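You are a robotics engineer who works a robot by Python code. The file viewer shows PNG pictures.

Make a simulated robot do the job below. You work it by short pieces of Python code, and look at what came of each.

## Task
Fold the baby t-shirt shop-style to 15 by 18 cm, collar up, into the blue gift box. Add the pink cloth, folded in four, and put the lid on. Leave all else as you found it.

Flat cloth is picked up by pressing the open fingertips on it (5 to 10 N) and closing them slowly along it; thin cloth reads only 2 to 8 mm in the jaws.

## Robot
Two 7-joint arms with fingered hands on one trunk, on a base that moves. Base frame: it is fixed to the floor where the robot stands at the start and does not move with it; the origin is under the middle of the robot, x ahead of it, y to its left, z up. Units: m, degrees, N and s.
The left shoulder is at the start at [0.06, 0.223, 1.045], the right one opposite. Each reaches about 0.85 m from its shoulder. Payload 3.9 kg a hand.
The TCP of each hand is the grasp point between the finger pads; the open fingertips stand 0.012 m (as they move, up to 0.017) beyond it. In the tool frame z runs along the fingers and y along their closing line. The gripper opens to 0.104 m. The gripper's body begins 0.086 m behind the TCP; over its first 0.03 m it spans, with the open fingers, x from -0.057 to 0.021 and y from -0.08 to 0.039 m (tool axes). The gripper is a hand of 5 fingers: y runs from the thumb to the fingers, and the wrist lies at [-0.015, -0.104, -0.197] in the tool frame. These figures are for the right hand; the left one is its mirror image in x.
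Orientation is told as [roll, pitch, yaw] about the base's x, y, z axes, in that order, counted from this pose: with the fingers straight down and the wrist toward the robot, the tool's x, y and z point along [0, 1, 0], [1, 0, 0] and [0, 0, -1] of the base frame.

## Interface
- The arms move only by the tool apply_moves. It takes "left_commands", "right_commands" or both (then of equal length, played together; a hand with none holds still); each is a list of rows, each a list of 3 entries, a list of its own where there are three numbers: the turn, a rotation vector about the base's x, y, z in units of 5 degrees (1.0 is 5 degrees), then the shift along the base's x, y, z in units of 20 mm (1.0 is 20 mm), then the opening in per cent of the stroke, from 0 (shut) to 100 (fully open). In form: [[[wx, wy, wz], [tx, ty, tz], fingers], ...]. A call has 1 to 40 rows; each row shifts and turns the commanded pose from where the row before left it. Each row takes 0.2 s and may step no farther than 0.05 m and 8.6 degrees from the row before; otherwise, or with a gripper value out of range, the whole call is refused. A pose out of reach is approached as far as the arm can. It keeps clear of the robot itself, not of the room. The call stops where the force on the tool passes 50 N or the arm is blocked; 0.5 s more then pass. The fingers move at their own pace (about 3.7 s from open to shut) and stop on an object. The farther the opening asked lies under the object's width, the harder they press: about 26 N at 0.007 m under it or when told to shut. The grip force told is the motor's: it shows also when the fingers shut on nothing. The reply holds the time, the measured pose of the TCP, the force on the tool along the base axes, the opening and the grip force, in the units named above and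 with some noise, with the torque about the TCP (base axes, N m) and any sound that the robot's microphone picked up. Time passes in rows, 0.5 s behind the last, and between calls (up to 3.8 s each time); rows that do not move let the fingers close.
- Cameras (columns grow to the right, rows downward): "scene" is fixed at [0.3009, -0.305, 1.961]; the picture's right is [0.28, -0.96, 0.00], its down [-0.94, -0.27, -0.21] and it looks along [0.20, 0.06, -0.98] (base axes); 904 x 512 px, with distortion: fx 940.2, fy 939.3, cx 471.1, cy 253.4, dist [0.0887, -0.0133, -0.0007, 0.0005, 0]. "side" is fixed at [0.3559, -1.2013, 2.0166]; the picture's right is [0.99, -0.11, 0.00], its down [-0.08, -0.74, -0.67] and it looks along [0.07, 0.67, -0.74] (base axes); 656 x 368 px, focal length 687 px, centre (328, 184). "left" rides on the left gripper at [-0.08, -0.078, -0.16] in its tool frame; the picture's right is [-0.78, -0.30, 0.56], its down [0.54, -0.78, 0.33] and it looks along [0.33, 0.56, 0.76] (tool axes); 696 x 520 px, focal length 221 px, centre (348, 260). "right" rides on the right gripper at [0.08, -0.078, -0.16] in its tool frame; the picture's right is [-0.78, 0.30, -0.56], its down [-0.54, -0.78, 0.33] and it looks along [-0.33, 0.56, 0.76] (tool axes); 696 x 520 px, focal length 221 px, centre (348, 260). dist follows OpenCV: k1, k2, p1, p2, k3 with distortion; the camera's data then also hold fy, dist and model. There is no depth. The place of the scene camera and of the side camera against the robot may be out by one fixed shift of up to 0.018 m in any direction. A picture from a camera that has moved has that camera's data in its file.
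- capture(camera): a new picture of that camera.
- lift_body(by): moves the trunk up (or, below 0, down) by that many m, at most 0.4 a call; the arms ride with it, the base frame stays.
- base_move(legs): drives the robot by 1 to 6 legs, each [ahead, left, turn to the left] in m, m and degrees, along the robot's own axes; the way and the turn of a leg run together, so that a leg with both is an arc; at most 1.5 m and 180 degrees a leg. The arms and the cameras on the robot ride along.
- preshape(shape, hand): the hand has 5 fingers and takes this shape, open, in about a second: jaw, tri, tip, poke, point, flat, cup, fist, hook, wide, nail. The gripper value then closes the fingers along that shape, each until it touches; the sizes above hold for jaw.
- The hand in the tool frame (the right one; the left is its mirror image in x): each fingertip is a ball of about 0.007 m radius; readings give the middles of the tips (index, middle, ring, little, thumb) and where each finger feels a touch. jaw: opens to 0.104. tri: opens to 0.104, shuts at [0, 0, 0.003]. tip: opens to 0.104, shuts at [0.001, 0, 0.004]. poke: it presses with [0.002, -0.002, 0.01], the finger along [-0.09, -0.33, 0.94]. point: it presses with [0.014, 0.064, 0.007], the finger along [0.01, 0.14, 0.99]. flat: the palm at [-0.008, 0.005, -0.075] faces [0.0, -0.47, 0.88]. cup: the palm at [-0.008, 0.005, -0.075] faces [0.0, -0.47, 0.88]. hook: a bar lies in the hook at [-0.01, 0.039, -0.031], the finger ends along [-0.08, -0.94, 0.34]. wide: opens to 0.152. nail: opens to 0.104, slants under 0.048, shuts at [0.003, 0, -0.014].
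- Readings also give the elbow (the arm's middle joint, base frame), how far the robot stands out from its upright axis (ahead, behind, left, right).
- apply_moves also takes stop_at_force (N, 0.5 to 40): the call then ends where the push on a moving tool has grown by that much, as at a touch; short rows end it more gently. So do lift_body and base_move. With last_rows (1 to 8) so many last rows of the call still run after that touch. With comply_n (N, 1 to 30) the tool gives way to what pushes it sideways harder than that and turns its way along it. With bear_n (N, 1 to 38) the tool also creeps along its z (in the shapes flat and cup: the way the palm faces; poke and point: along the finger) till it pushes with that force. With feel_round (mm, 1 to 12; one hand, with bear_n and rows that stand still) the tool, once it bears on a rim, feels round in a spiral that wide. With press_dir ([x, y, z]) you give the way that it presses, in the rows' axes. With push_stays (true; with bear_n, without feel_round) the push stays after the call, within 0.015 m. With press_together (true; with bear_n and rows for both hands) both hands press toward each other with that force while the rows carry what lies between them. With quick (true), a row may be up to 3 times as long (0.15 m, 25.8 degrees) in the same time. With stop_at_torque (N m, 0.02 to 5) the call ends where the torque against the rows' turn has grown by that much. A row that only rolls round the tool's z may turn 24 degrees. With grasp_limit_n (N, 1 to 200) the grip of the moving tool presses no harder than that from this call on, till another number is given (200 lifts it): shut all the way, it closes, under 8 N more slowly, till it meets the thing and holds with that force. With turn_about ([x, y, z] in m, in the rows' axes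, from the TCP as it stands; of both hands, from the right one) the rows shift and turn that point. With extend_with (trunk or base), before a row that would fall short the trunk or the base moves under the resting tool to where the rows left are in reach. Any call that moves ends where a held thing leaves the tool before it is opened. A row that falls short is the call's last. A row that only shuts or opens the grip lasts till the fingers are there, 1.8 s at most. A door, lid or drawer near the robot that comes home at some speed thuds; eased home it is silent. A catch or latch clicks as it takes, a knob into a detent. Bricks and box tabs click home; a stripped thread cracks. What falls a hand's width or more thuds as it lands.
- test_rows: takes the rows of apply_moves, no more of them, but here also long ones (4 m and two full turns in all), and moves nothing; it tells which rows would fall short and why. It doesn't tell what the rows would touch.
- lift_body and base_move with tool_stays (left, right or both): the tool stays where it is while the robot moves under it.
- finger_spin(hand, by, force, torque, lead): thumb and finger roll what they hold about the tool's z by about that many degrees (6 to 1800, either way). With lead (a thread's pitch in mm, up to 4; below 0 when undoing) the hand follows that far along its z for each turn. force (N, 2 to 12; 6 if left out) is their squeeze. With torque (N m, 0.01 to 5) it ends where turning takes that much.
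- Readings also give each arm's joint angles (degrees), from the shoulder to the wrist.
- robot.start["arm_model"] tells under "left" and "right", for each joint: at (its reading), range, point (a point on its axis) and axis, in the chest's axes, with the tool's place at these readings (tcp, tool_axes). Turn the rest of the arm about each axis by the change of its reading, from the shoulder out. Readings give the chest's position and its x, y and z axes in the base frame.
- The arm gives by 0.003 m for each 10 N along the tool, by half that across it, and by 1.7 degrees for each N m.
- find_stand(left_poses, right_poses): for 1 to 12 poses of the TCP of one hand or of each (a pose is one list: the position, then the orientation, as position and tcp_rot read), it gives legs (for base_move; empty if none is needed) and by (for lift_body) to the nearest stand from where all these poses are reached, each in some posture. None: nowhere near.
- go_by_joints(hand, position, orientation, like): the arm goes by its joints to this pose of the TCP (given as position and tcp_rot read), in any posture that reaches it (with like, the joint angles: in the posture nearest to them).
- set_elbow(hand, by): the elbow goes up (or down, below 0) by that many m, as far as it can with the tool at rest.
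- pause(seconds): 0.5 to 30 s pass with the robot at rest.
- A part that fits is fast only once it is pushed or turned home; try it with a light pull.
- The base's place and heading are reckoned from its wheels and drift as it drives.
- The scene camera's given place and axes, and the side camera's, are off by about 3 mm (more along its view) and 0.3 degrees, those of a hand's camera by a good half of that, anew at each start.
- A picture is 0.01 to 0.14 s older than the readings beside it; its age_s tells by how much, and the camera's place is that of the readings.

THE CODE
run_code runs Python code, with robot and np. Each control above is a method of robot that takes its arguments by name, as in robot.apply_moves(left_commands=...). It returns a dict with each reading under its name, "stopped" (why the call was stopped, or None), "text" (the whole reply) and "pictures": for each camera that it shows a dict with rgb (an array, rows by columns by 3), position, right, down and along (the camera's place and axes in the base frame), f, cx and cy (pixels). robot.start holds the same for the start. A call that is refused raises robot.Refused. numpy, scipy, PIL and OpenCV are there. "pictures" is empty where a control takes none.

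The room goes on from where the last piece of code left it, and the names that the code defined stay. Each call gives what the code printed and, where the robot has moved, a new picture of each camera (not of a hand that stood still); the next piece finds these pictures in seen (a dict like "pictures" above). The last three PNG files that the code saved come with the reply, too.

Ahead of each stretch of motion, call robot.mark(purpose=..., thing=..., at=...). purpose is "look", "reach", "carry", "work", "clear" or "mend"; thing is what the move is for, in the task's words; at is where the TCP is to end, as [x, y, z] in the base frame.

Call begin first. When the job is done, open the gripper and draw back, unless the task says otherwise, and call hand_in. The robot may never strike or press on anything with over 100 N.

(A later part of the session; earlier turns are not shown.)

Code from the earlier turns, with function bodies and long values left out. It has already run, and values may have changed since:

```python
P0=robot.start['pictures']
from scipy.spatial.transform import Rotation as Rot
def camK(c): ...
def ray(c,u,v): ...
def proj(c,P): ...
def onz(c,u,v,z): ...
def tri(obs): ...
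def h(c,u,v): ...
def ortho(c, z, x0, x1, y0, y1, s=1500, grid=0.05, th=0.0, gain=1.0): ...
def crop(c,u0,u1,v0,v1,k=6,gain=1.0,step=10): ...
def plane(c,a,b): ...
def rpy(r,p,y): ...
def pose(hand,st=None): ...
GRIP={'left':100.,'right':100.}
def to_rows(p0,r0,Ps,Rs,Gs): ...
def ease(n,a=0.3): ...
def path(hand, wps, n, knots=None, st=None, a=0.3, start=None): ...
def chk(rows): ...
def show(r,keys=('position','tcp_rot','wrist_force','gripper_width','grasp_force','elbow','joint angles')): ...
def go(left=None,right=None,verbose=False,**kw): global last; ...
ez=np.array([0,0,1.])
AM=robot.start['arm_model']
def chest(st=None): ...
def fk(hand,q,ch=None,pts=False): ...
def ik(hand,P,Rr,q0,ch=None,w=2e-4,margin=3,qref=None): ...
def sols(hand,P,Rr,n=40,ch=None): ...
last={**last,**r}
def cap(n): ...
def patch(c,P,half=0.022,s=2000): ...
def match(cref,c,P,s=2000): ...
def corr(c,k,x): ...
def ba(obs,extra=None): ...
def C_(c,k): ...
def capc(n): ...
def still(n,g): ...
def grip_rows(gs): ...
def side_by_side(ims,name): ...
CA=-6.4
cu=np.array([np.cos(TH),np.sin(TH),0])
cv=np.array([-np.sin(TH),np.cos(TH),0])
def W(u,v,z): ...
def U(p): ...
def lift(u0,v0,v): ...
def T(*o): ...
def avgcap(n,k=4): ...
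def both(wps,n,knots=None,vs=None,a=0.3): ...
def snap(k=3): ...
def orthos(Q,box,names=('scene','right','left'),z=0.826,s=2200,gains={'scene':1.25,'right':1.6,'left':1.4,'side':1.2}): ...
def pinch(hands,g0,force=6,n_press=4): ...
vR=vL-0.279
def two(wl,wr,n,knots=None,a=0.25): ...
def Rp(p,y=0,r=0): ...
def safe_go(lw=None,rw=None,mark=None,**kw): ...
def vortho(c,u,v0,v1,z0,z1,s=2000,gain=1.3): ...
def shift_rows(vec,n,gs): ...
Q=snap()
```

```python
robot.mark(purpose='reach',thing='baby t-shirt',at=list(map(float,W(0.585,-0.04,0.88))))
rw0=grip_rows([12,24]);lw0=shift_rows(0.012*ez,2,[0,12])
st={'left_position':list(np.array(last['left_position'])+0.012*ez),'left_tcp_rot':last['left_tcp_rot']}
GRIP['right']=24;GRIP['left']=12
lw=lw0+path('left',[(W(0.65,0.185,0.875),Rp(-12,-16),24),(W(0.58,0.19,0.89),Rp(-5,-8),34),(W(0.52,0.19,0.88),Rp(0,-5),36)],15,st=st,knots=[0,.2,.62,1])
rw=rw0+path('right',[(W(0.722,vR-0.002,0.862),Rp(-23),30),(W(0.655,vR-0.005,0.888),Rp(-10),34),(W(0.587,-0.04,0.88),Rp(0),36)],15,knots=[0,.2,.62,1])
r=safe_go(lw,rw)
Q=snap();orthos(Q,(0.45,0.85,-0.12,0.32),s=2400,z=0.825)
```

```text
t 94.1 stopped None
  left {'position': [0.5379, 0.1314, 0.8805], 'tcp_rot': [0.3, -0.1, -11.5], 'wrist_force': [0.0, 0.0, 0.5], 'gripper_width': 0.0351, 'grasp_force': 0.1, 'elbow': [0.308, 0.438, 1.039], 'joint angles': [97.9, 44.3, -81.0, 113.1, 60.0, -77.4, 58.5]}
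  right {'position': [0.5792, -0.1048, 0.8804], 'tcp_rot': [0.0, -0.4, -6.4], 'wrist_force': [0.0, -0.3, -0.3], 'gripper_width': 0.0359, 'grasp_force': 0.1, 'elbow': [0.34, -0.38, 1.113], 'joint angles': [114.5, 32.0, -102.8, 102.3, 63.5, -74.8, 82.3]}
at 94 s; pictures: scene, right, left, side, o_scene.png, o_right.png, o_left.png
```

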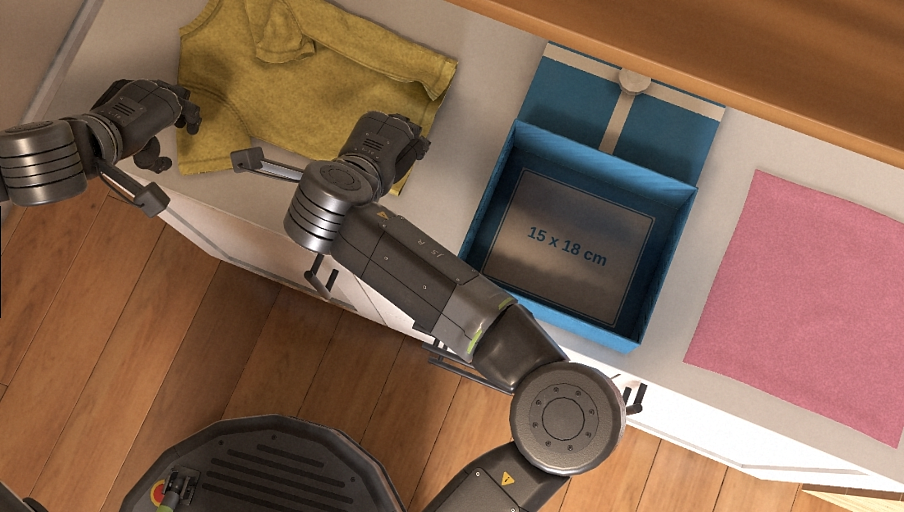

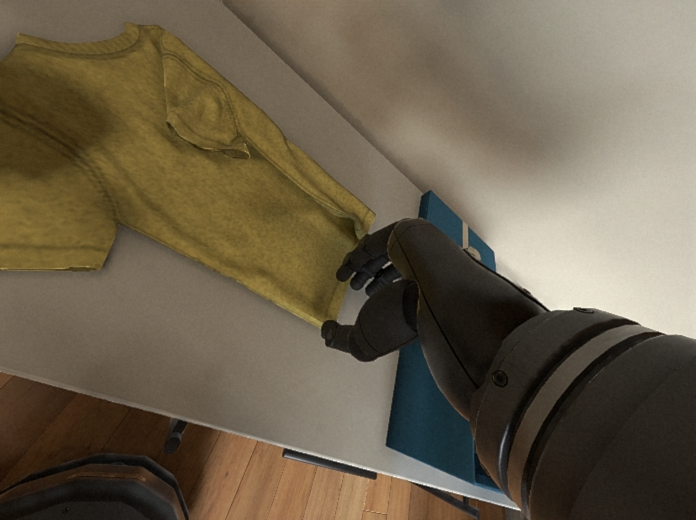

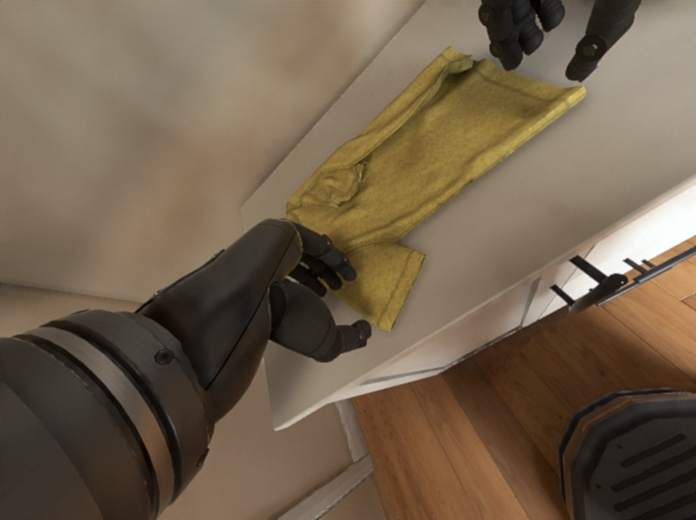

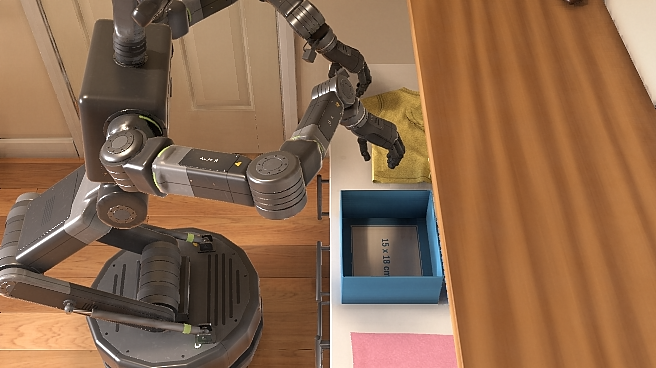

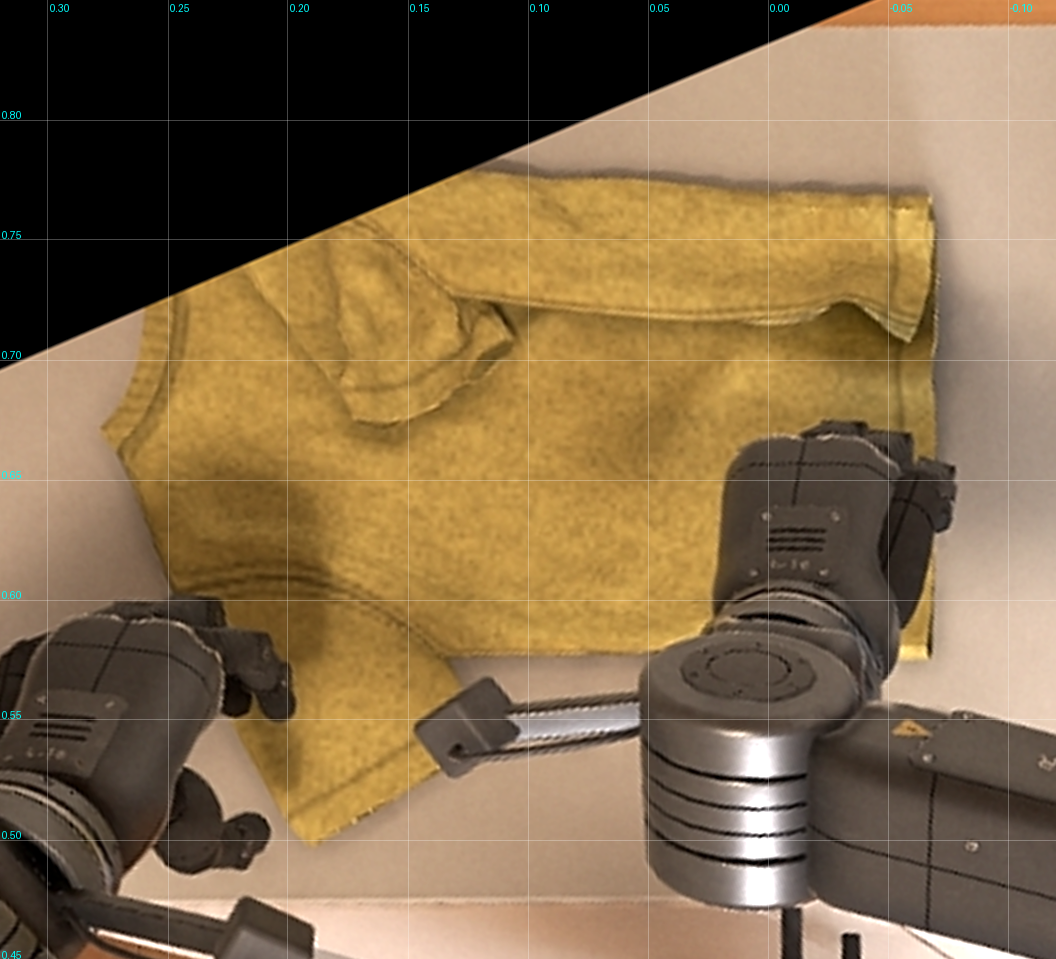

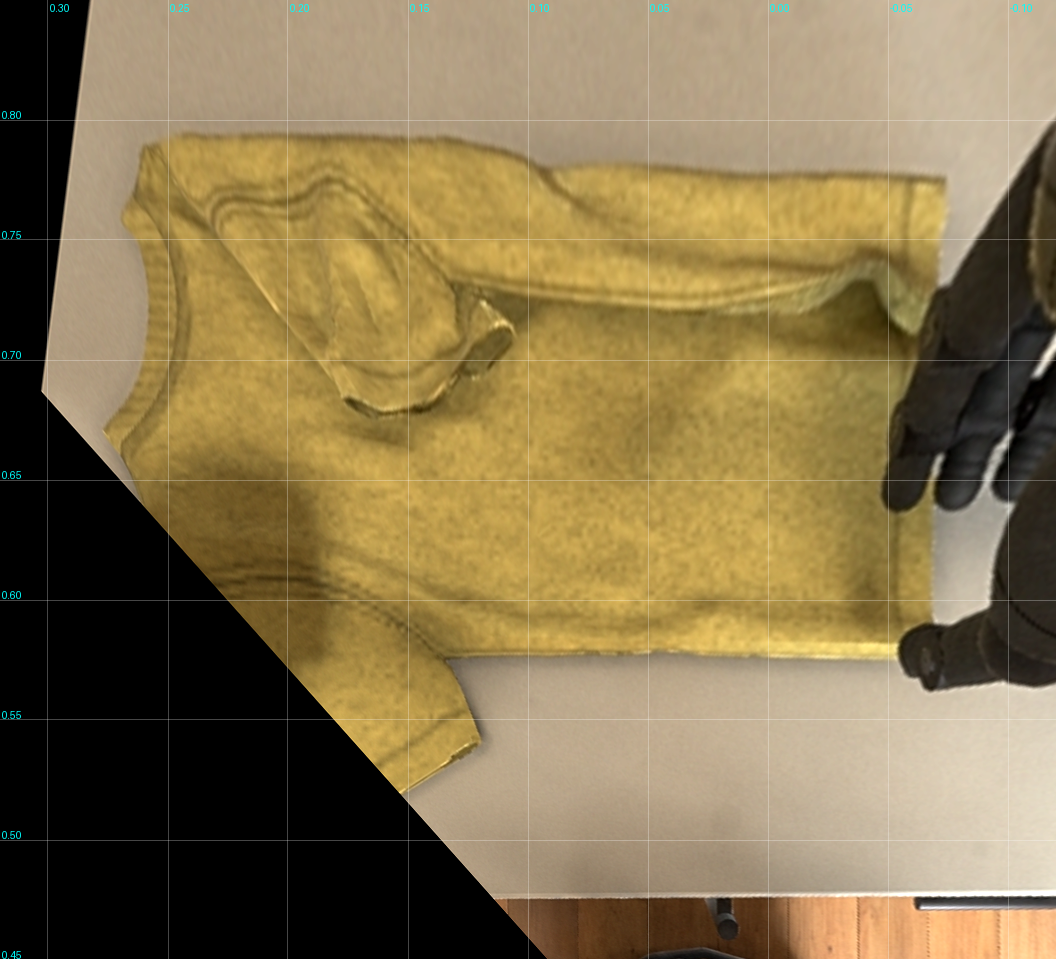

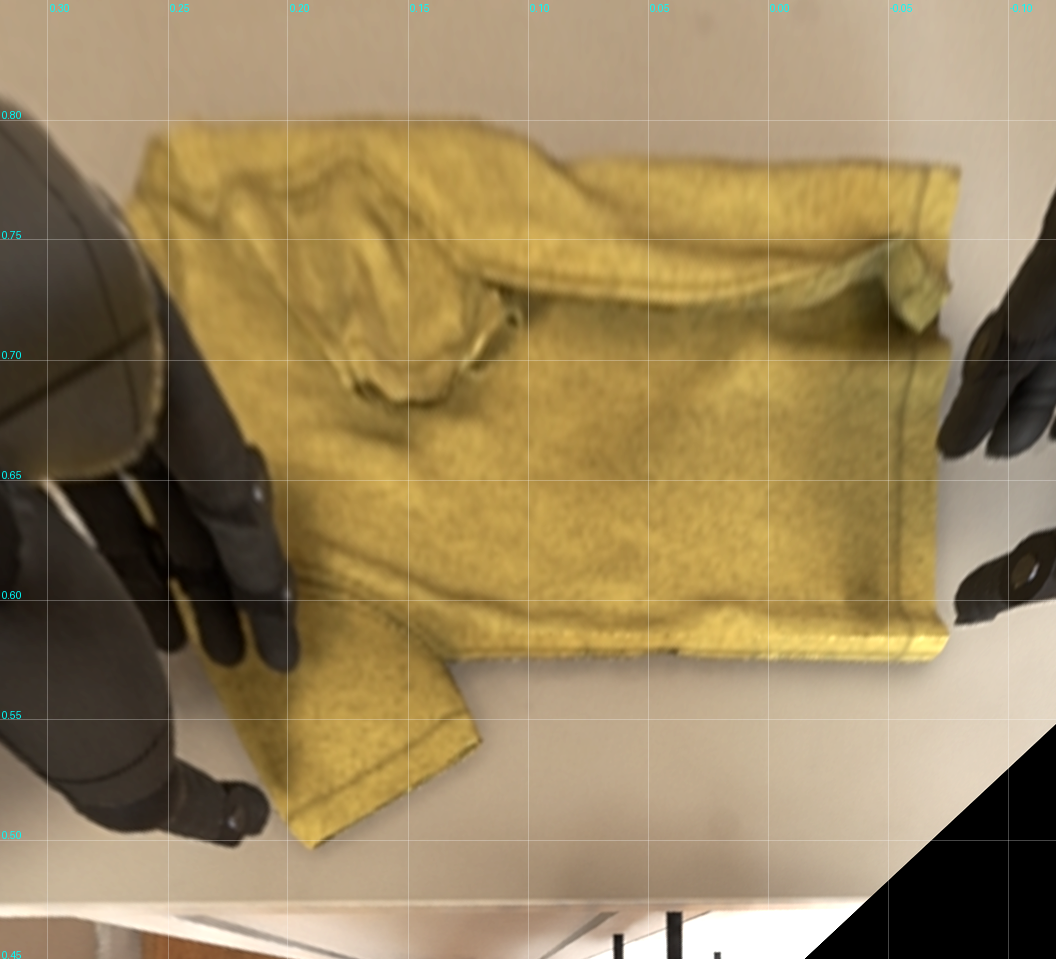

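```python
robot.mark(purpose='reach',thing='baby t-shirt',at=list(map(float,W(0.584,-0.04,0.833))))
r=go(left=path('left',[(W(0.517,0.186,0.839),Rp(0,-5),38)],6),right=path('right',[(W(0.584,-0.04,0.839),Rp(0),38)],6))
gs=[33,28,23,18,13,0,0,0]
r=go(left=still(6,38)+grip_rows(gs),right=still(6,38)+grip_rows(gs),bear_n=6,grasp_limit_n=14)
print(last['left_fingertips'],last['right_fingertips'])
def zoom2(name='a.png',g=1.8):
    Q=snap();side_by_side([crop(Q['left'],280,460,220,400,k=5,step=20,gain=g),crop(Q['right'],236,416,220,400,k=5,step=20,gain=g)],name);return Q
Q=zoom2()
```

```text
t 95.6 stopped None
  left {'position': [0.535, 0.127, 0.8393], 'tcp_rot': [0.2, -0.1, -11.6], 'wrist_force': [0.2, 0.1, 0.3], 'gripper_width': 0.0375, 'grasp_force': 0.0, 'elbow': [0.307, 0.437, 1.018], 'joint angles': [93.1, 44.1, -82.9, 113.9, 54.2, -74.8, 61.0]}
  right {'position': [0.5757, -0.1052, 0.8388], 'tcp_rot': [0.2, 0.4, -6.5], 'wrist_force': [0.1, -0.1, 0.0], 'gripper_width': 0.0386, 'grasp_force': 0.1, 'elbow': [0.344, -0.381, 1.091], 'joint angles': [110.0, 32.1, -104.2, 102.9, 59.1, -72.9, 84.9]}
t 100.5 stopped None
  left {'position': [0.5351, 0.1261, 0.8319], 'tcp_rot': [-0.1, -0.4, -11.5], 'wrist_force': [-0.6, -0.6, 7.8], 'gripper_width': 0.01, 'grasp_force': 14.4, 'elbow': [0.306, 0.437, 1.013], 'joint angles': [91.8, 44.1, -83.0, 113.6, 52.9, -73.8, 61.2]}
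  right {'position': [0.576, -0.1047, 0.8318], 'tcp_rot': [0.2, 0.0, -6.4], 'wrist_force': [-0.2, 0.1, 5.5], 'gripper_width': 0.0119, 'grasp_force': 14.0, 'elbow': [0.345, -0.38, 1.085], 'joint angles': [108.9, 31.9, -104.3, 102.6, 57.8, -72.5, 85.3]}
[[-0.0049, 0.011, 0.003], [0.011, 0.0114, 0.0018], [0.0274, 0.0082, 0.0006], [0.0414, 0.0104, -0.0117], [-0.0008, -0.0037, 0.0002]] [[0.0058, 0.0125, 0.003], [-0.0105, 0.0124, 0.003], [-0.0276, 0.0092, 0.0], [-0.0436, 0.0108, -0.0123], [0.0017, -0.0025, 0.0003]]
at 101 s; pictures: scene, right, left, side, a.png
```

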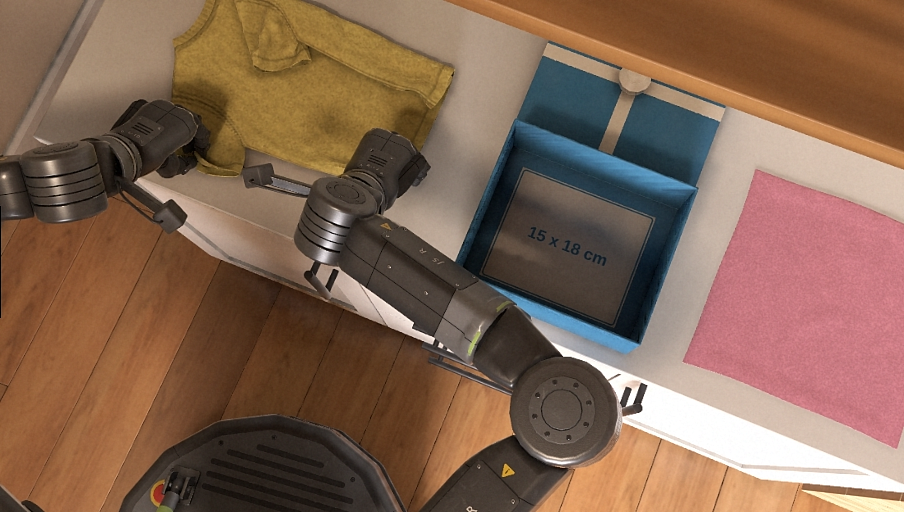

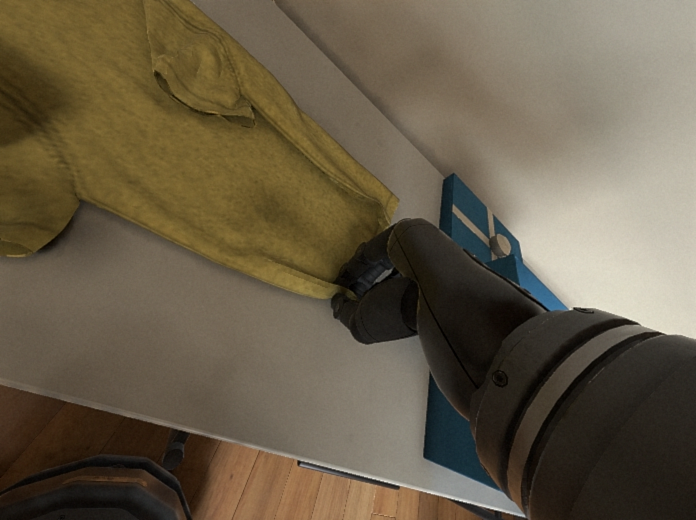

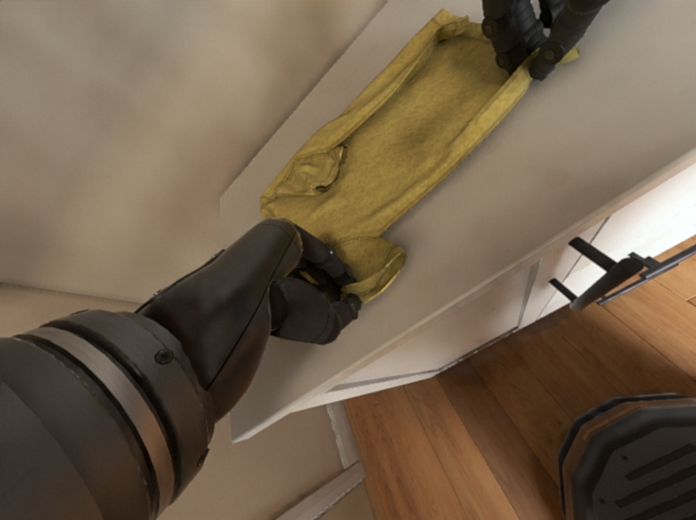

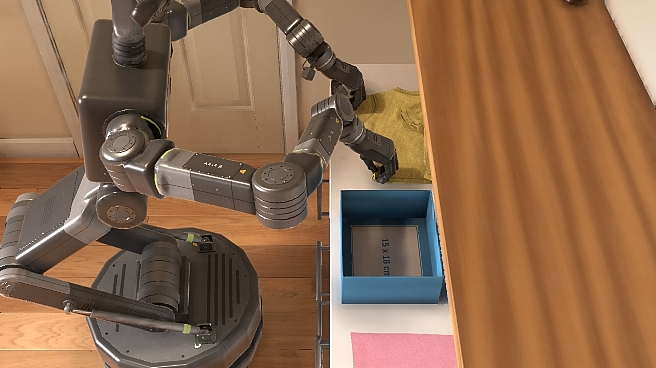

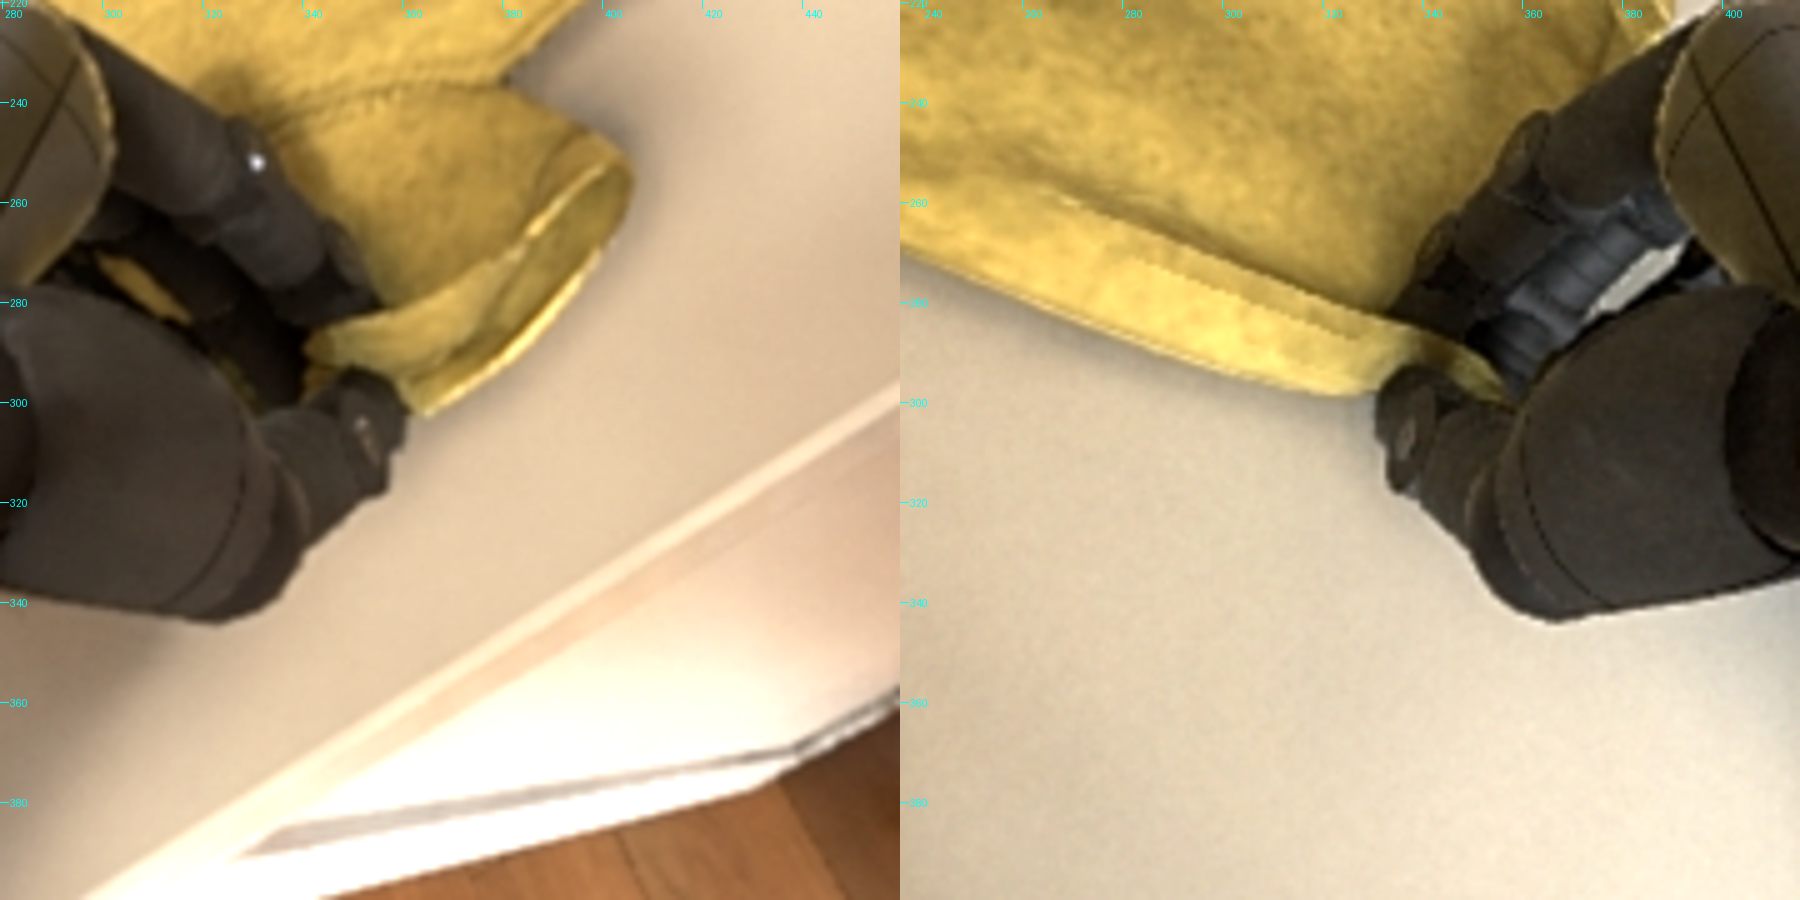

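```python
orthos(Q,(0.45,0.85,-0.12,0.32),s=2400,z=0.825,names=('scene','right','left'))
print(U(last['left_position']),U(last['right_position']))
```

```text
[0.5177 0.185  0.8319] [ 0.5841 -0.0398  0.8318]
at 101 s; pictures: o_scene.png, o_right.png, o_left.png
```

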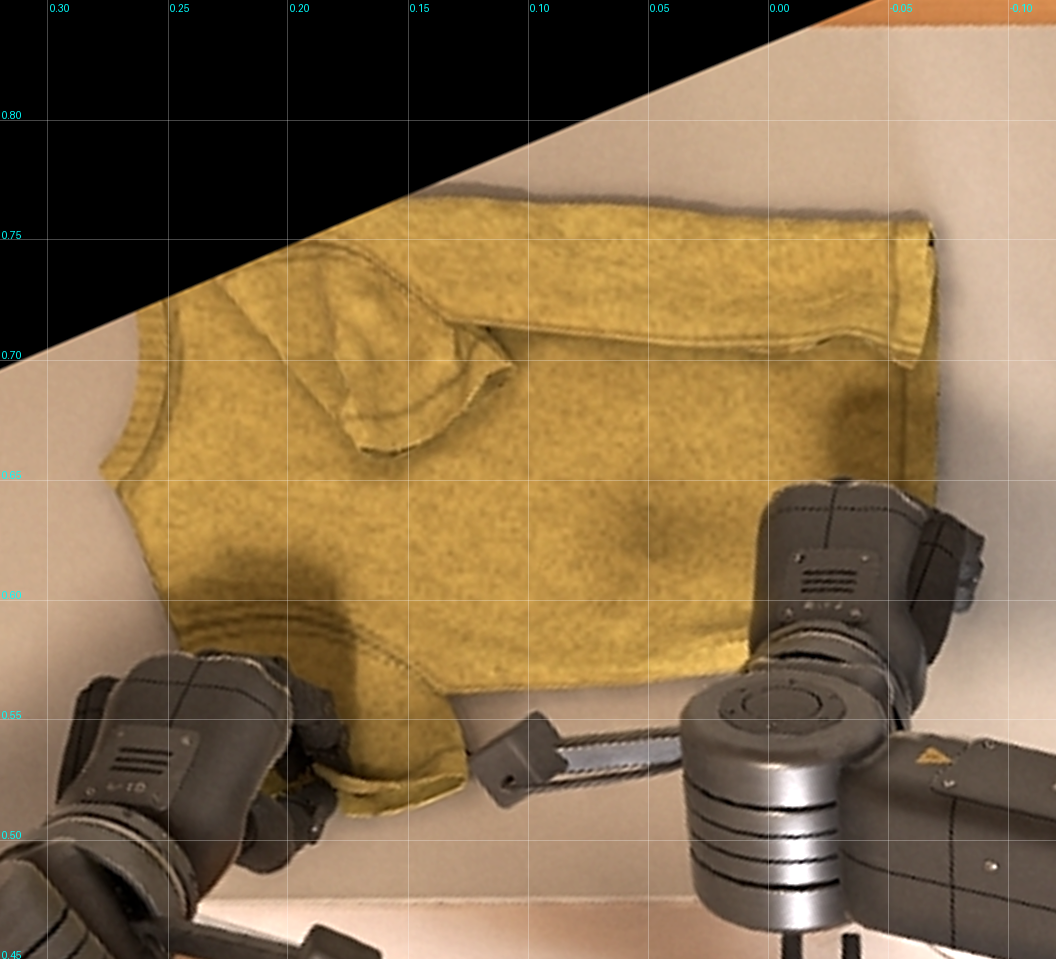

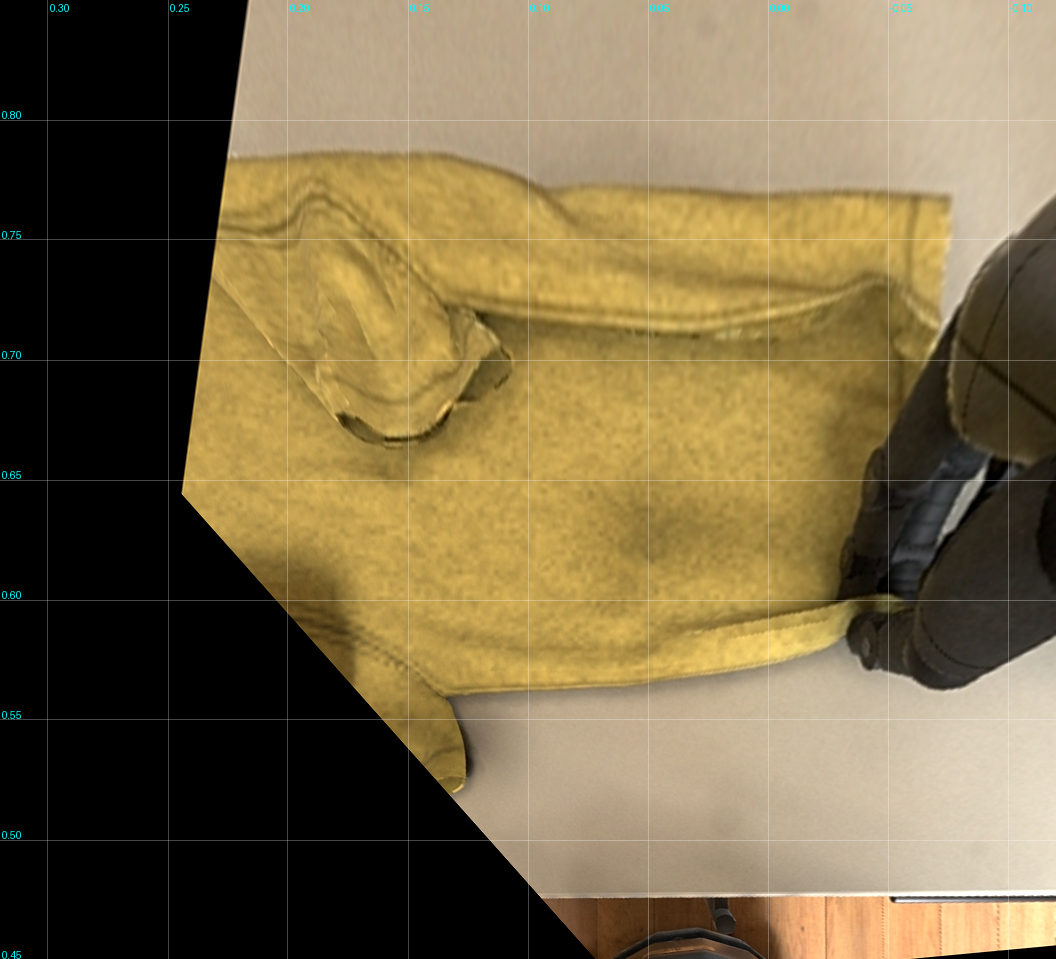

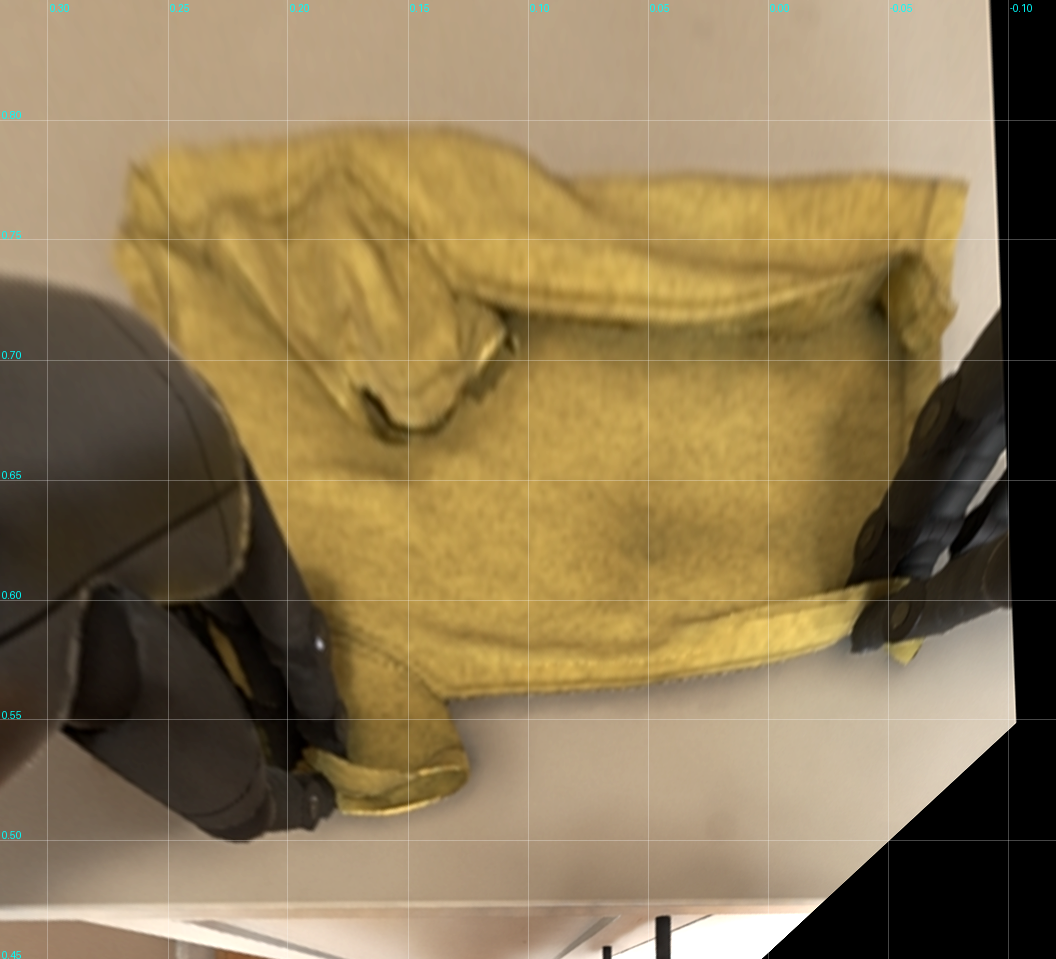

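```python
wl=[(0.528,0.185,0.862,Rp(0,-5),0),(0.565,0.185,0.895,Rp(1,-3),0),(0.62,0.185,0.906,Rp(4,0),0),(0.675,0.185,0.888,Rp(7,3),0),(0.703,0.185,0.856,Rp(8,5),0)]
wr=[(0.586,-0.04,0.846,Rp(1),0),(0.596,-0.04,0.86,Rp(4),0),(0.614,-0.04,0.866,Rp(8),0),(0.634,-0.04,0.858,Rp(13),0),(0.644,-0.04,0.843,Rp(15),0)]
lw,rw=two(wl,wr,20,a=0.25);print(chk(lw),chk(rw))
r=safe_go(lw,rw,('work','baby t-shirt',W(0.703,0.185,0.856)))
Q=snap();orthos(Q,(0.5,0.85,-0.12,0.32),s=2400,z=0.828)
```

```text
(np.float64(0.0173), np.float64(1.34)) (np.float64(0.0063), np.float64(1.52))
t 104.8 stopped None
  left {'position': [0.7189, 0.1054, 0.8521], 'tcp_rot': [-0.1, 8.3, -1.6], 'wrist_force': [0.0, 0.0, 0.2], 'gripper_width': 0.0059, 'grasp_force': 14.2, 'elbow': [0.383, 0.279, 1.036], 'joint angles': [97.5, 13.3, -79.2, 48.9, 65.3, -72.0, 35.1]}
  right {'position': [0.6351, -0.1123, 0.8398], 'tcp_rot': [0.2, 15.2, -6.2], 'wrist_force': [-0.3, -0.4, 0.0], 'gripper_width': 0.0116, 'grasp_force': 13.8, 'elbow': [0.366, -0.336, 1.077], 'joint angles': [106.2, 23.5, -98.2, 72.7, 78.8, -73.9, 58.1]}
at 105 s; pictures: scene, right, left, side, o_scene.png, o_right.png, o_left.png
```

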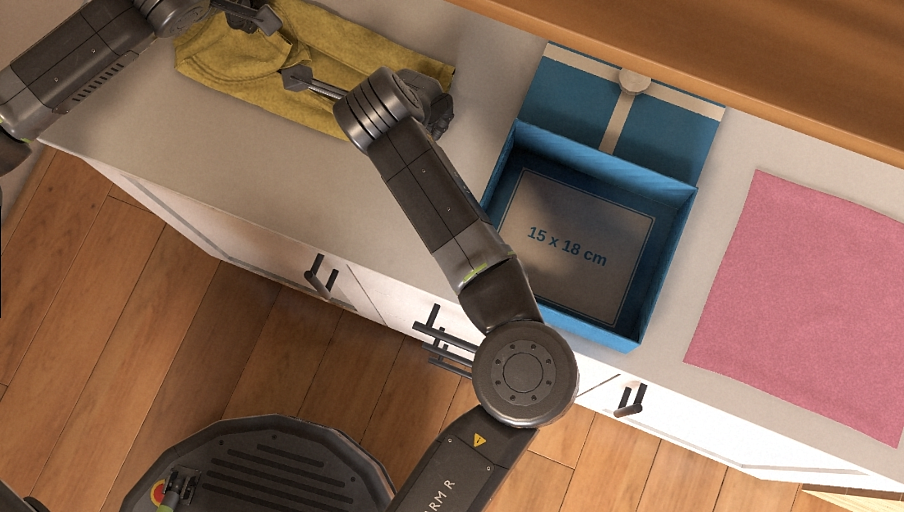

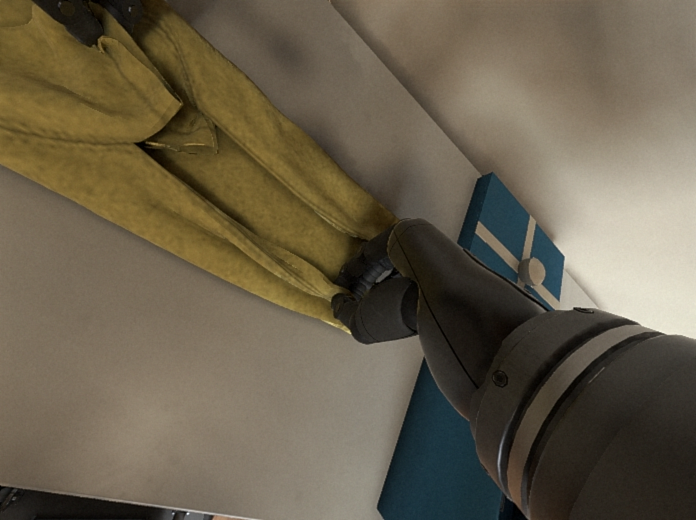

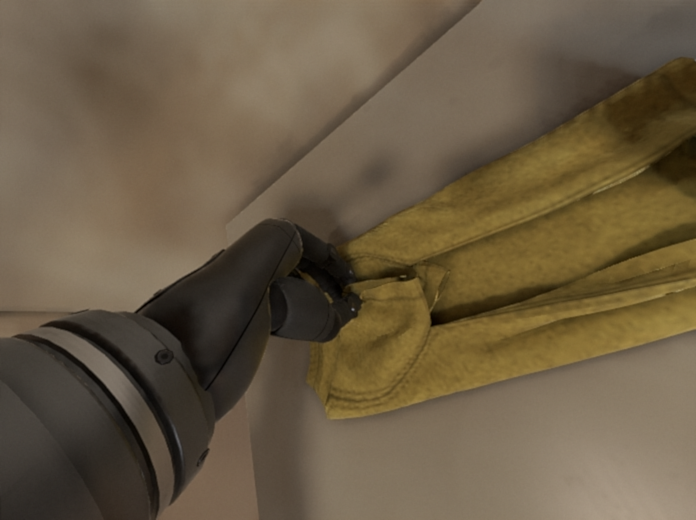

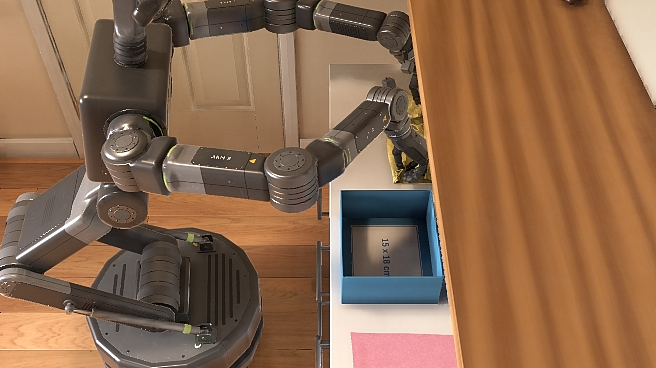

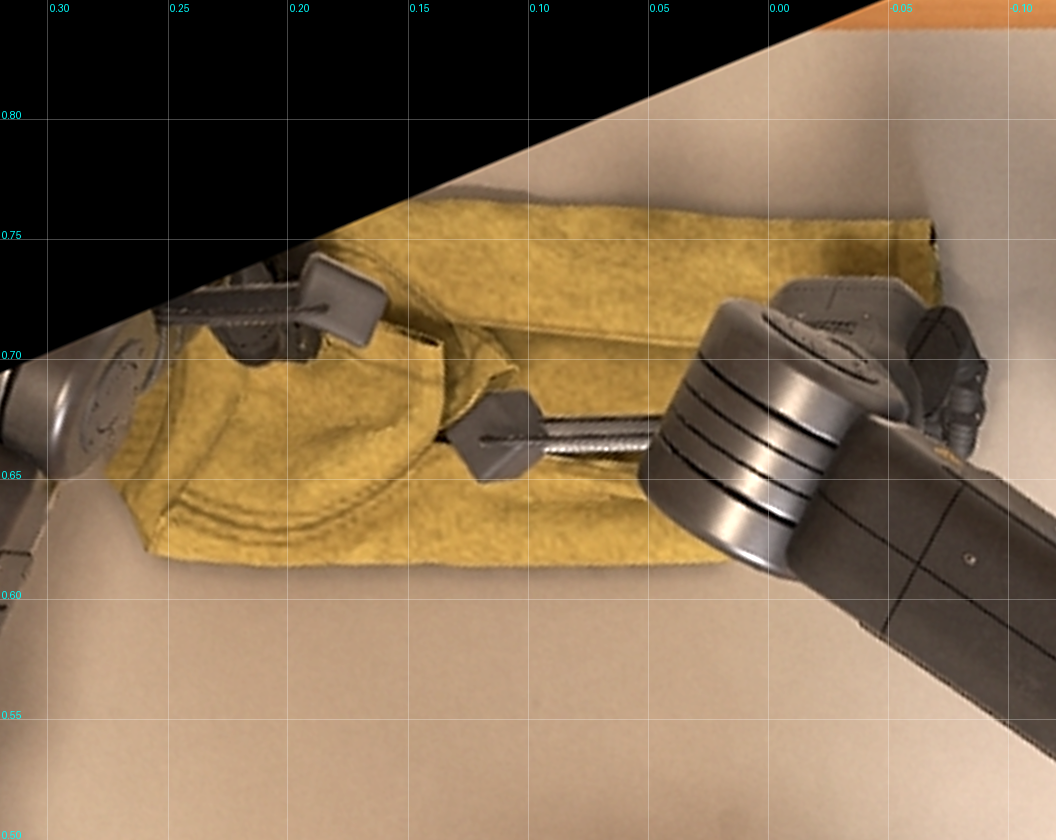

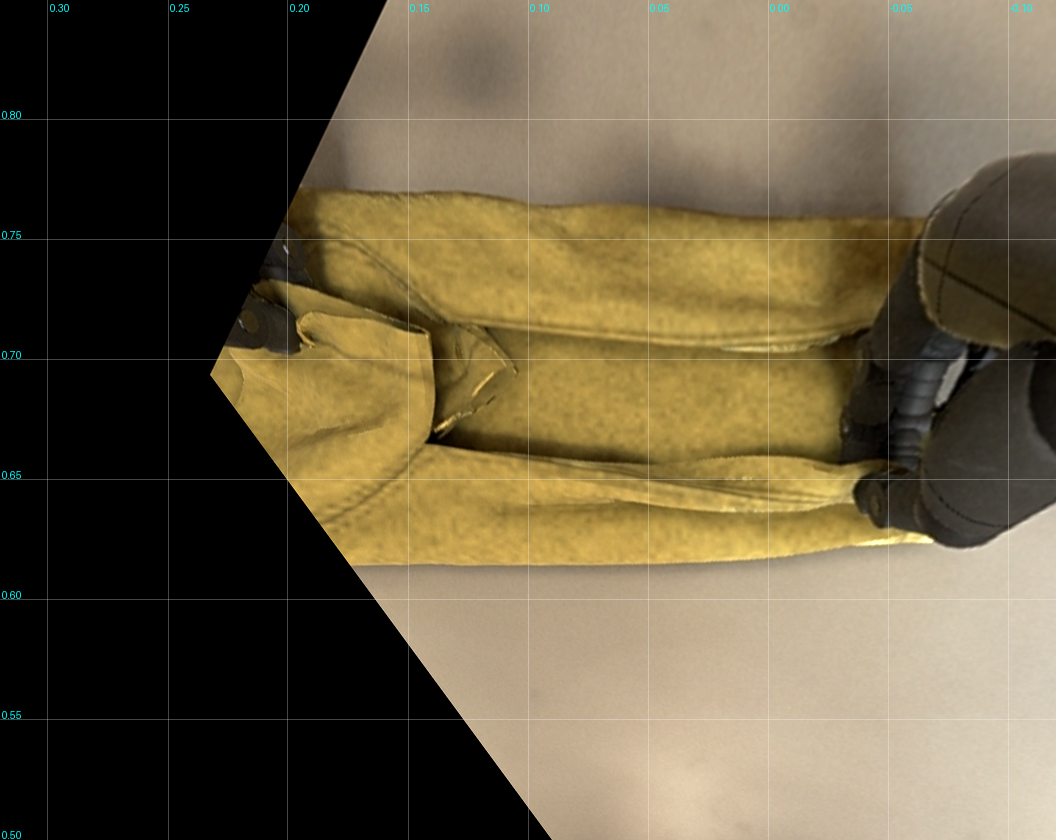

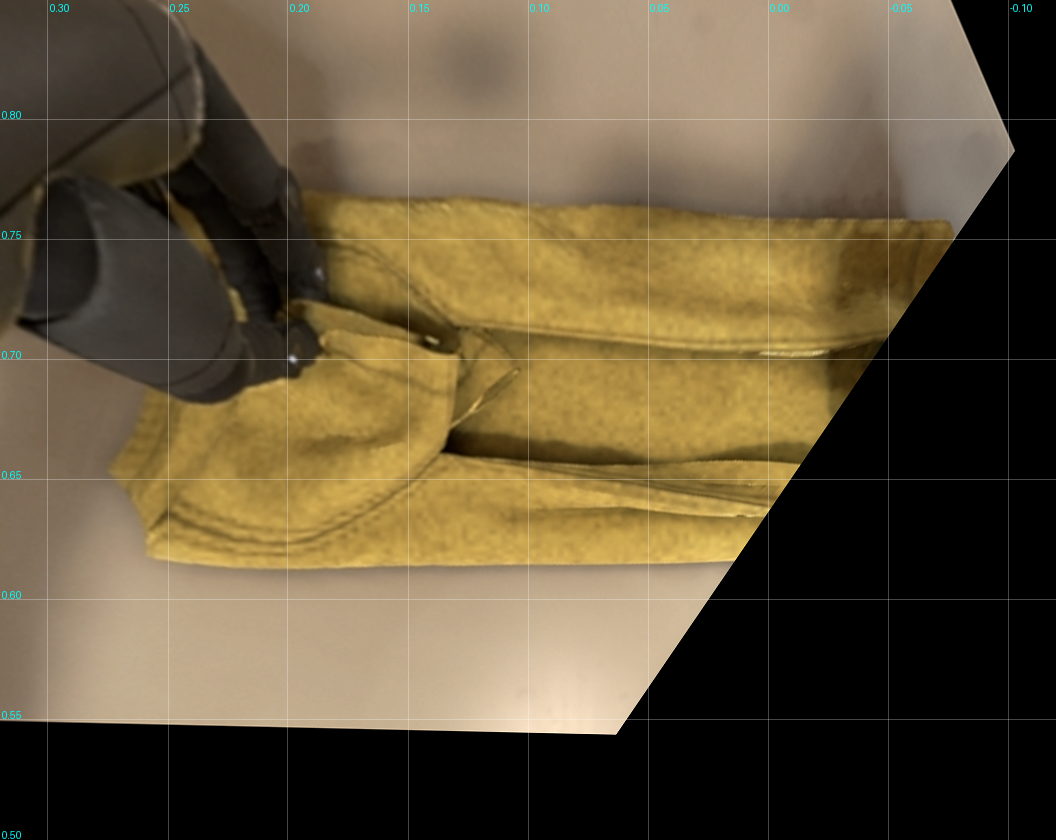

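```python
def Rh(yaw,pitch=0,lean=0):
    # hand turned by yaw from facing the counter, pitched in its own plane, then leaned (wrist toward the robot for lean>0)
    return Rot.from_euler('z',CA,degrees=True)*Rot.from_euler('y',-lean,degrees=True)*Rot.from_euler('z',yaw,degrees=True)*Rot.from_euler('y',pitch,degrees=True)
def chs(du=0,dv=0,dz=0):
    cp,cR=chest();return cp+du*cu+dv*cv+dz*ez,cR
def trace(hand,poses,q,ch):
    rg=np.array(AM[hand]['range'])
    for P,Rr in poses:
        q,e,er=ik(hand,P,Rr,q,ch);J=fk(hand,q,ch,pts=True)[2]
        print('  ',hand,np.round(U(P),3),np.round(q),'err',round(e,4),round(er,1),'margin',round(np.min(np.minimum(q-rg[:,0],rg[:,1]-q))),'elbow',np.round(U(J[3]),2),'wrist',np.round(U(J[5]),2))
    return q
arc=[(0.26,0.833),(0.19,0.94),(0.10,0.98),(0.0,0.94),(-0.055,0.86)]
for name,uL_,uR_,yl,yr,lean in[('left far',0.75,0.635,-85,85,15),('right far',0.635,0.75,-75,75,12)]:
    print(name);ch=chs(0.12,0.02)
    trace('left',[(W(uL_,v,z),Rh(yl,0,lean)) for v,z in arc],last['left_joint angles'],ch)
    trace('right',[(W(uR_,v,z),Rh(yr,0,lean)) for v,z in arc],last['right_joint angles'],ch)
print('transfer')
trace('right',[(W(0.69,0.10,0.835),Rh(88,0,5)),(W(0.6,-0.05,1.09),Rh(88,0,25)),(W(0.597,-0.37,1.09),Rh(88,0,25)),(W(0.597,-0.22,0.85),Rh(88,0,5))],last['right_joint angles'],chs(0.12,0.02))
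Sd=C_(P0['side'],'side');Sc0=C_(P0['scene'],'scene')
for z in(0.2,0.25,0.3):print('base front',U(onz(Sc0,350,432,z)),U(onz(Sc0,392,490,z)),U(onz(Sc0,275,415,z)))
print('low handle',U(tri([(Sc0,512,392),(C_(P0['right'],'right'),232,322)])[0]))
```

```text
left far
   left [0.75  0.26  0.833] [ 82.  31. -56.  62.  95. -76. -73.] err 0.0 0.0 margin 39 elbow [0.42 0.44 0.97] wrist [0.7  0.37 1.03]
   left [0.75 0.19 0.94] [ 93.  24. -57.  64.  94. -81. -60.] err 0.0 0.0 margin 34 elbow [0.45 0.4  1.02] wrist [0.7  0.3  1.13]
   left [0.75 0.1  0.98] [ 98.  14. -59.  61.  92. -80. -51.] err 0.0 0.0 margin 35 elbow [0.47 0.35 1.05] wrist [0.7  0.21 1.17]
   left [ 0.75 -0.    0.94] [ 96.   3. -63.  57.  87. -73. -46.] err 0.0 0.0 margin 26 elbow [0.48 0.29 1.03] wrist [0.7  0.11 1.13]
   left [ 0.75  -0.055  0.86 ] [ 90.  -4. -67.  52.  82. -64. -47.] err 0.0 0.0 margin 19 elbow [0.48 0.25 1.  ] wrist [0.7  0.05 1.05]
   right [0.635 0.26  0.833] [101.   1. -95.  77.  78. -47.  -1.] err 0.0 0.0 margin 24 elbow [ 0.53 -0.14  1.05] wrist [0.59 0.15 1.03]
   right [0.635 0.19  0.94 ] [110.  13. -87.  88.  87. -56.  -4.] err 0.0 0.0 margin 36 elbow [ 0.53 -0.21  1.1 ] wrist [0.59 0.08 1.13]
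   right [0.635 0.1   0.98 ] [113.  27. -83.  98.  94. -61. -10.] err 0.0 0.0 margin 46 elbow [ 0.51 -0.29  1.11] wrist [ 0.59 -0.01  1.17]
   right [0.635 0.    0.94 ] [108.  45. -84. 108.  96. -59. -18.] err 0.0 0.0 margin 36 elbow [ 0.47 -0.38  1.08] wrist [ 0.59 -0.11  1.13]
   right [ 0.635 -0.055  0.86 ] [ 99.  55. -88. 112.  92. -51. -27.] err 0.0 0.0 margin 32 elbow [ 0.44 -0.42  1.04] wrist [ 0.59 -0.16  1.05]
right far
   left [0.635 0.26  0.833] [ 77.  53. -62.  99.  96. -64. -46.] err 0.0 0.0 margin 45 elbow [0.33 0.52 0.97] wrist [0.58 0.36 1.02]
   left [0.635 0.19  0.94 ] [ 91.  43. -61. 100.  96. -72. -30.] err 0.0 0.0 margin 43 elbow [0.38 0.49 1.01] wrist [0.58 0.29 1.13]
   left [0.635 0.1   0.98 ] [ 98.  31. -64.  98.  92. -74. -18.] err 0.0 0.0 margin 41 elbow [0.43 0.43 1.04] wrist [0.58 0.2  1.17]
   left [0.635 0.    0.94 ] [ 96.  17. -70.  95.  82. -68.  -9.] err 0.0 0.0 margin 40 elbow [0.46 0.37 1.03] wrist [0.58 0.1  1.13]
   left [ 0.635 -0.055  0.86 ] [ 90.  10. -76.  91.  71. -61.  -6.] err 0.0 0.0 margin 33 elbow [0.47 0.33 0.99] wrist [0.58 0.05 1.05]
   right [0.75  0.26  0.833] [ 96.  -8. -86.  43.  87. -49. -23.] err 0.0001 0.0 margin 15 elbow [ 0.52 -0.09  1.02] wrist [0.7  0.16 1.02]
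   right [0.75 0.19 0.94] [105.   5. -82.  58.  91. -58. -19.] err 0.0 0.0 margin 28 elbow [ 0.53 -0.16  1.08] wrist [0.7  0.09 1.13]
   right [0.75 0.1  0.98] [108.  19. -79.  70.  94. -63. -20.] err 0.0 0.0 margin 42 elbow [ 0.53 -0.24  1.09] wrist [ 0.7  -0.    1.17]
   right [ 0.75 -0.    0.94] [103.  34. -79.  81.  96. -62. -26.] err 0.0 0.0 margin 53 elbow [ 0.5  -0.33  1.06] wrist [ 0.7  -0.1   1.13]
   right [ 0.75  -0.055  0.86 ] [ 94.  43. -80.  85.  96. -55. -33.] err 0.0 0.0 margin 59 elbow [ 0.48 -0.37  1.02] wrist [ 0.7  -0.16  1.05]
transfer
   right [0.69  0.1   0.835] [ 92.  22. -80.  79.  95. -60. -31.] err 0.0 0.0 margin 45 elbow [ 0.53 -0.26  1.01] wrist [ 0.68 -0.    1.03]
   right [ 0.6  -0.05  1.09] [115.  49. -64. 110. 103. -77. -22.] err 0.0 0.0 margin 34 elbow [ 0.45 -0.4   1.12] wrist [ 0.53 -0.15  1.27]
   right [ 0.597 -0.37   1.09 ] [113.  82. -61.  88. 121. -97. -70.] err 0.0 0.0 margin 18 elbow [ 0.3  -0.51  1.07] wrist [ 0.52 -0.47  1.27]
   right [ 0.597 -0.22   0.85 ] [ 89.  76. -77. 107. 116. -67. -57.] err 0.0 0.0 margin 37 elbow [ 0.34 -0.49  1.03] wrist [ 0.59 -0.32  1.05]
base front [ 0.2722 -0.052   0.2   ] [ 0.2078 -0.1638  0.2   ] [0.2483 0.0872 0.2   ]
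base front [ 0.2736 -0.0583  0.25  ] [ 0.211  -0.1669  0.25  ] [0.2504 0.0769 0.25  ]
base front [ 0.275  -0.0645  0.3   ] [ 0.2143 -0.17    0.3   ] [0.2524 0.0667 0.3   ]
low handle [ 0.4507 -0.2993  0.2153]
at 105 s; pictures: none, as the robot has not moved
```

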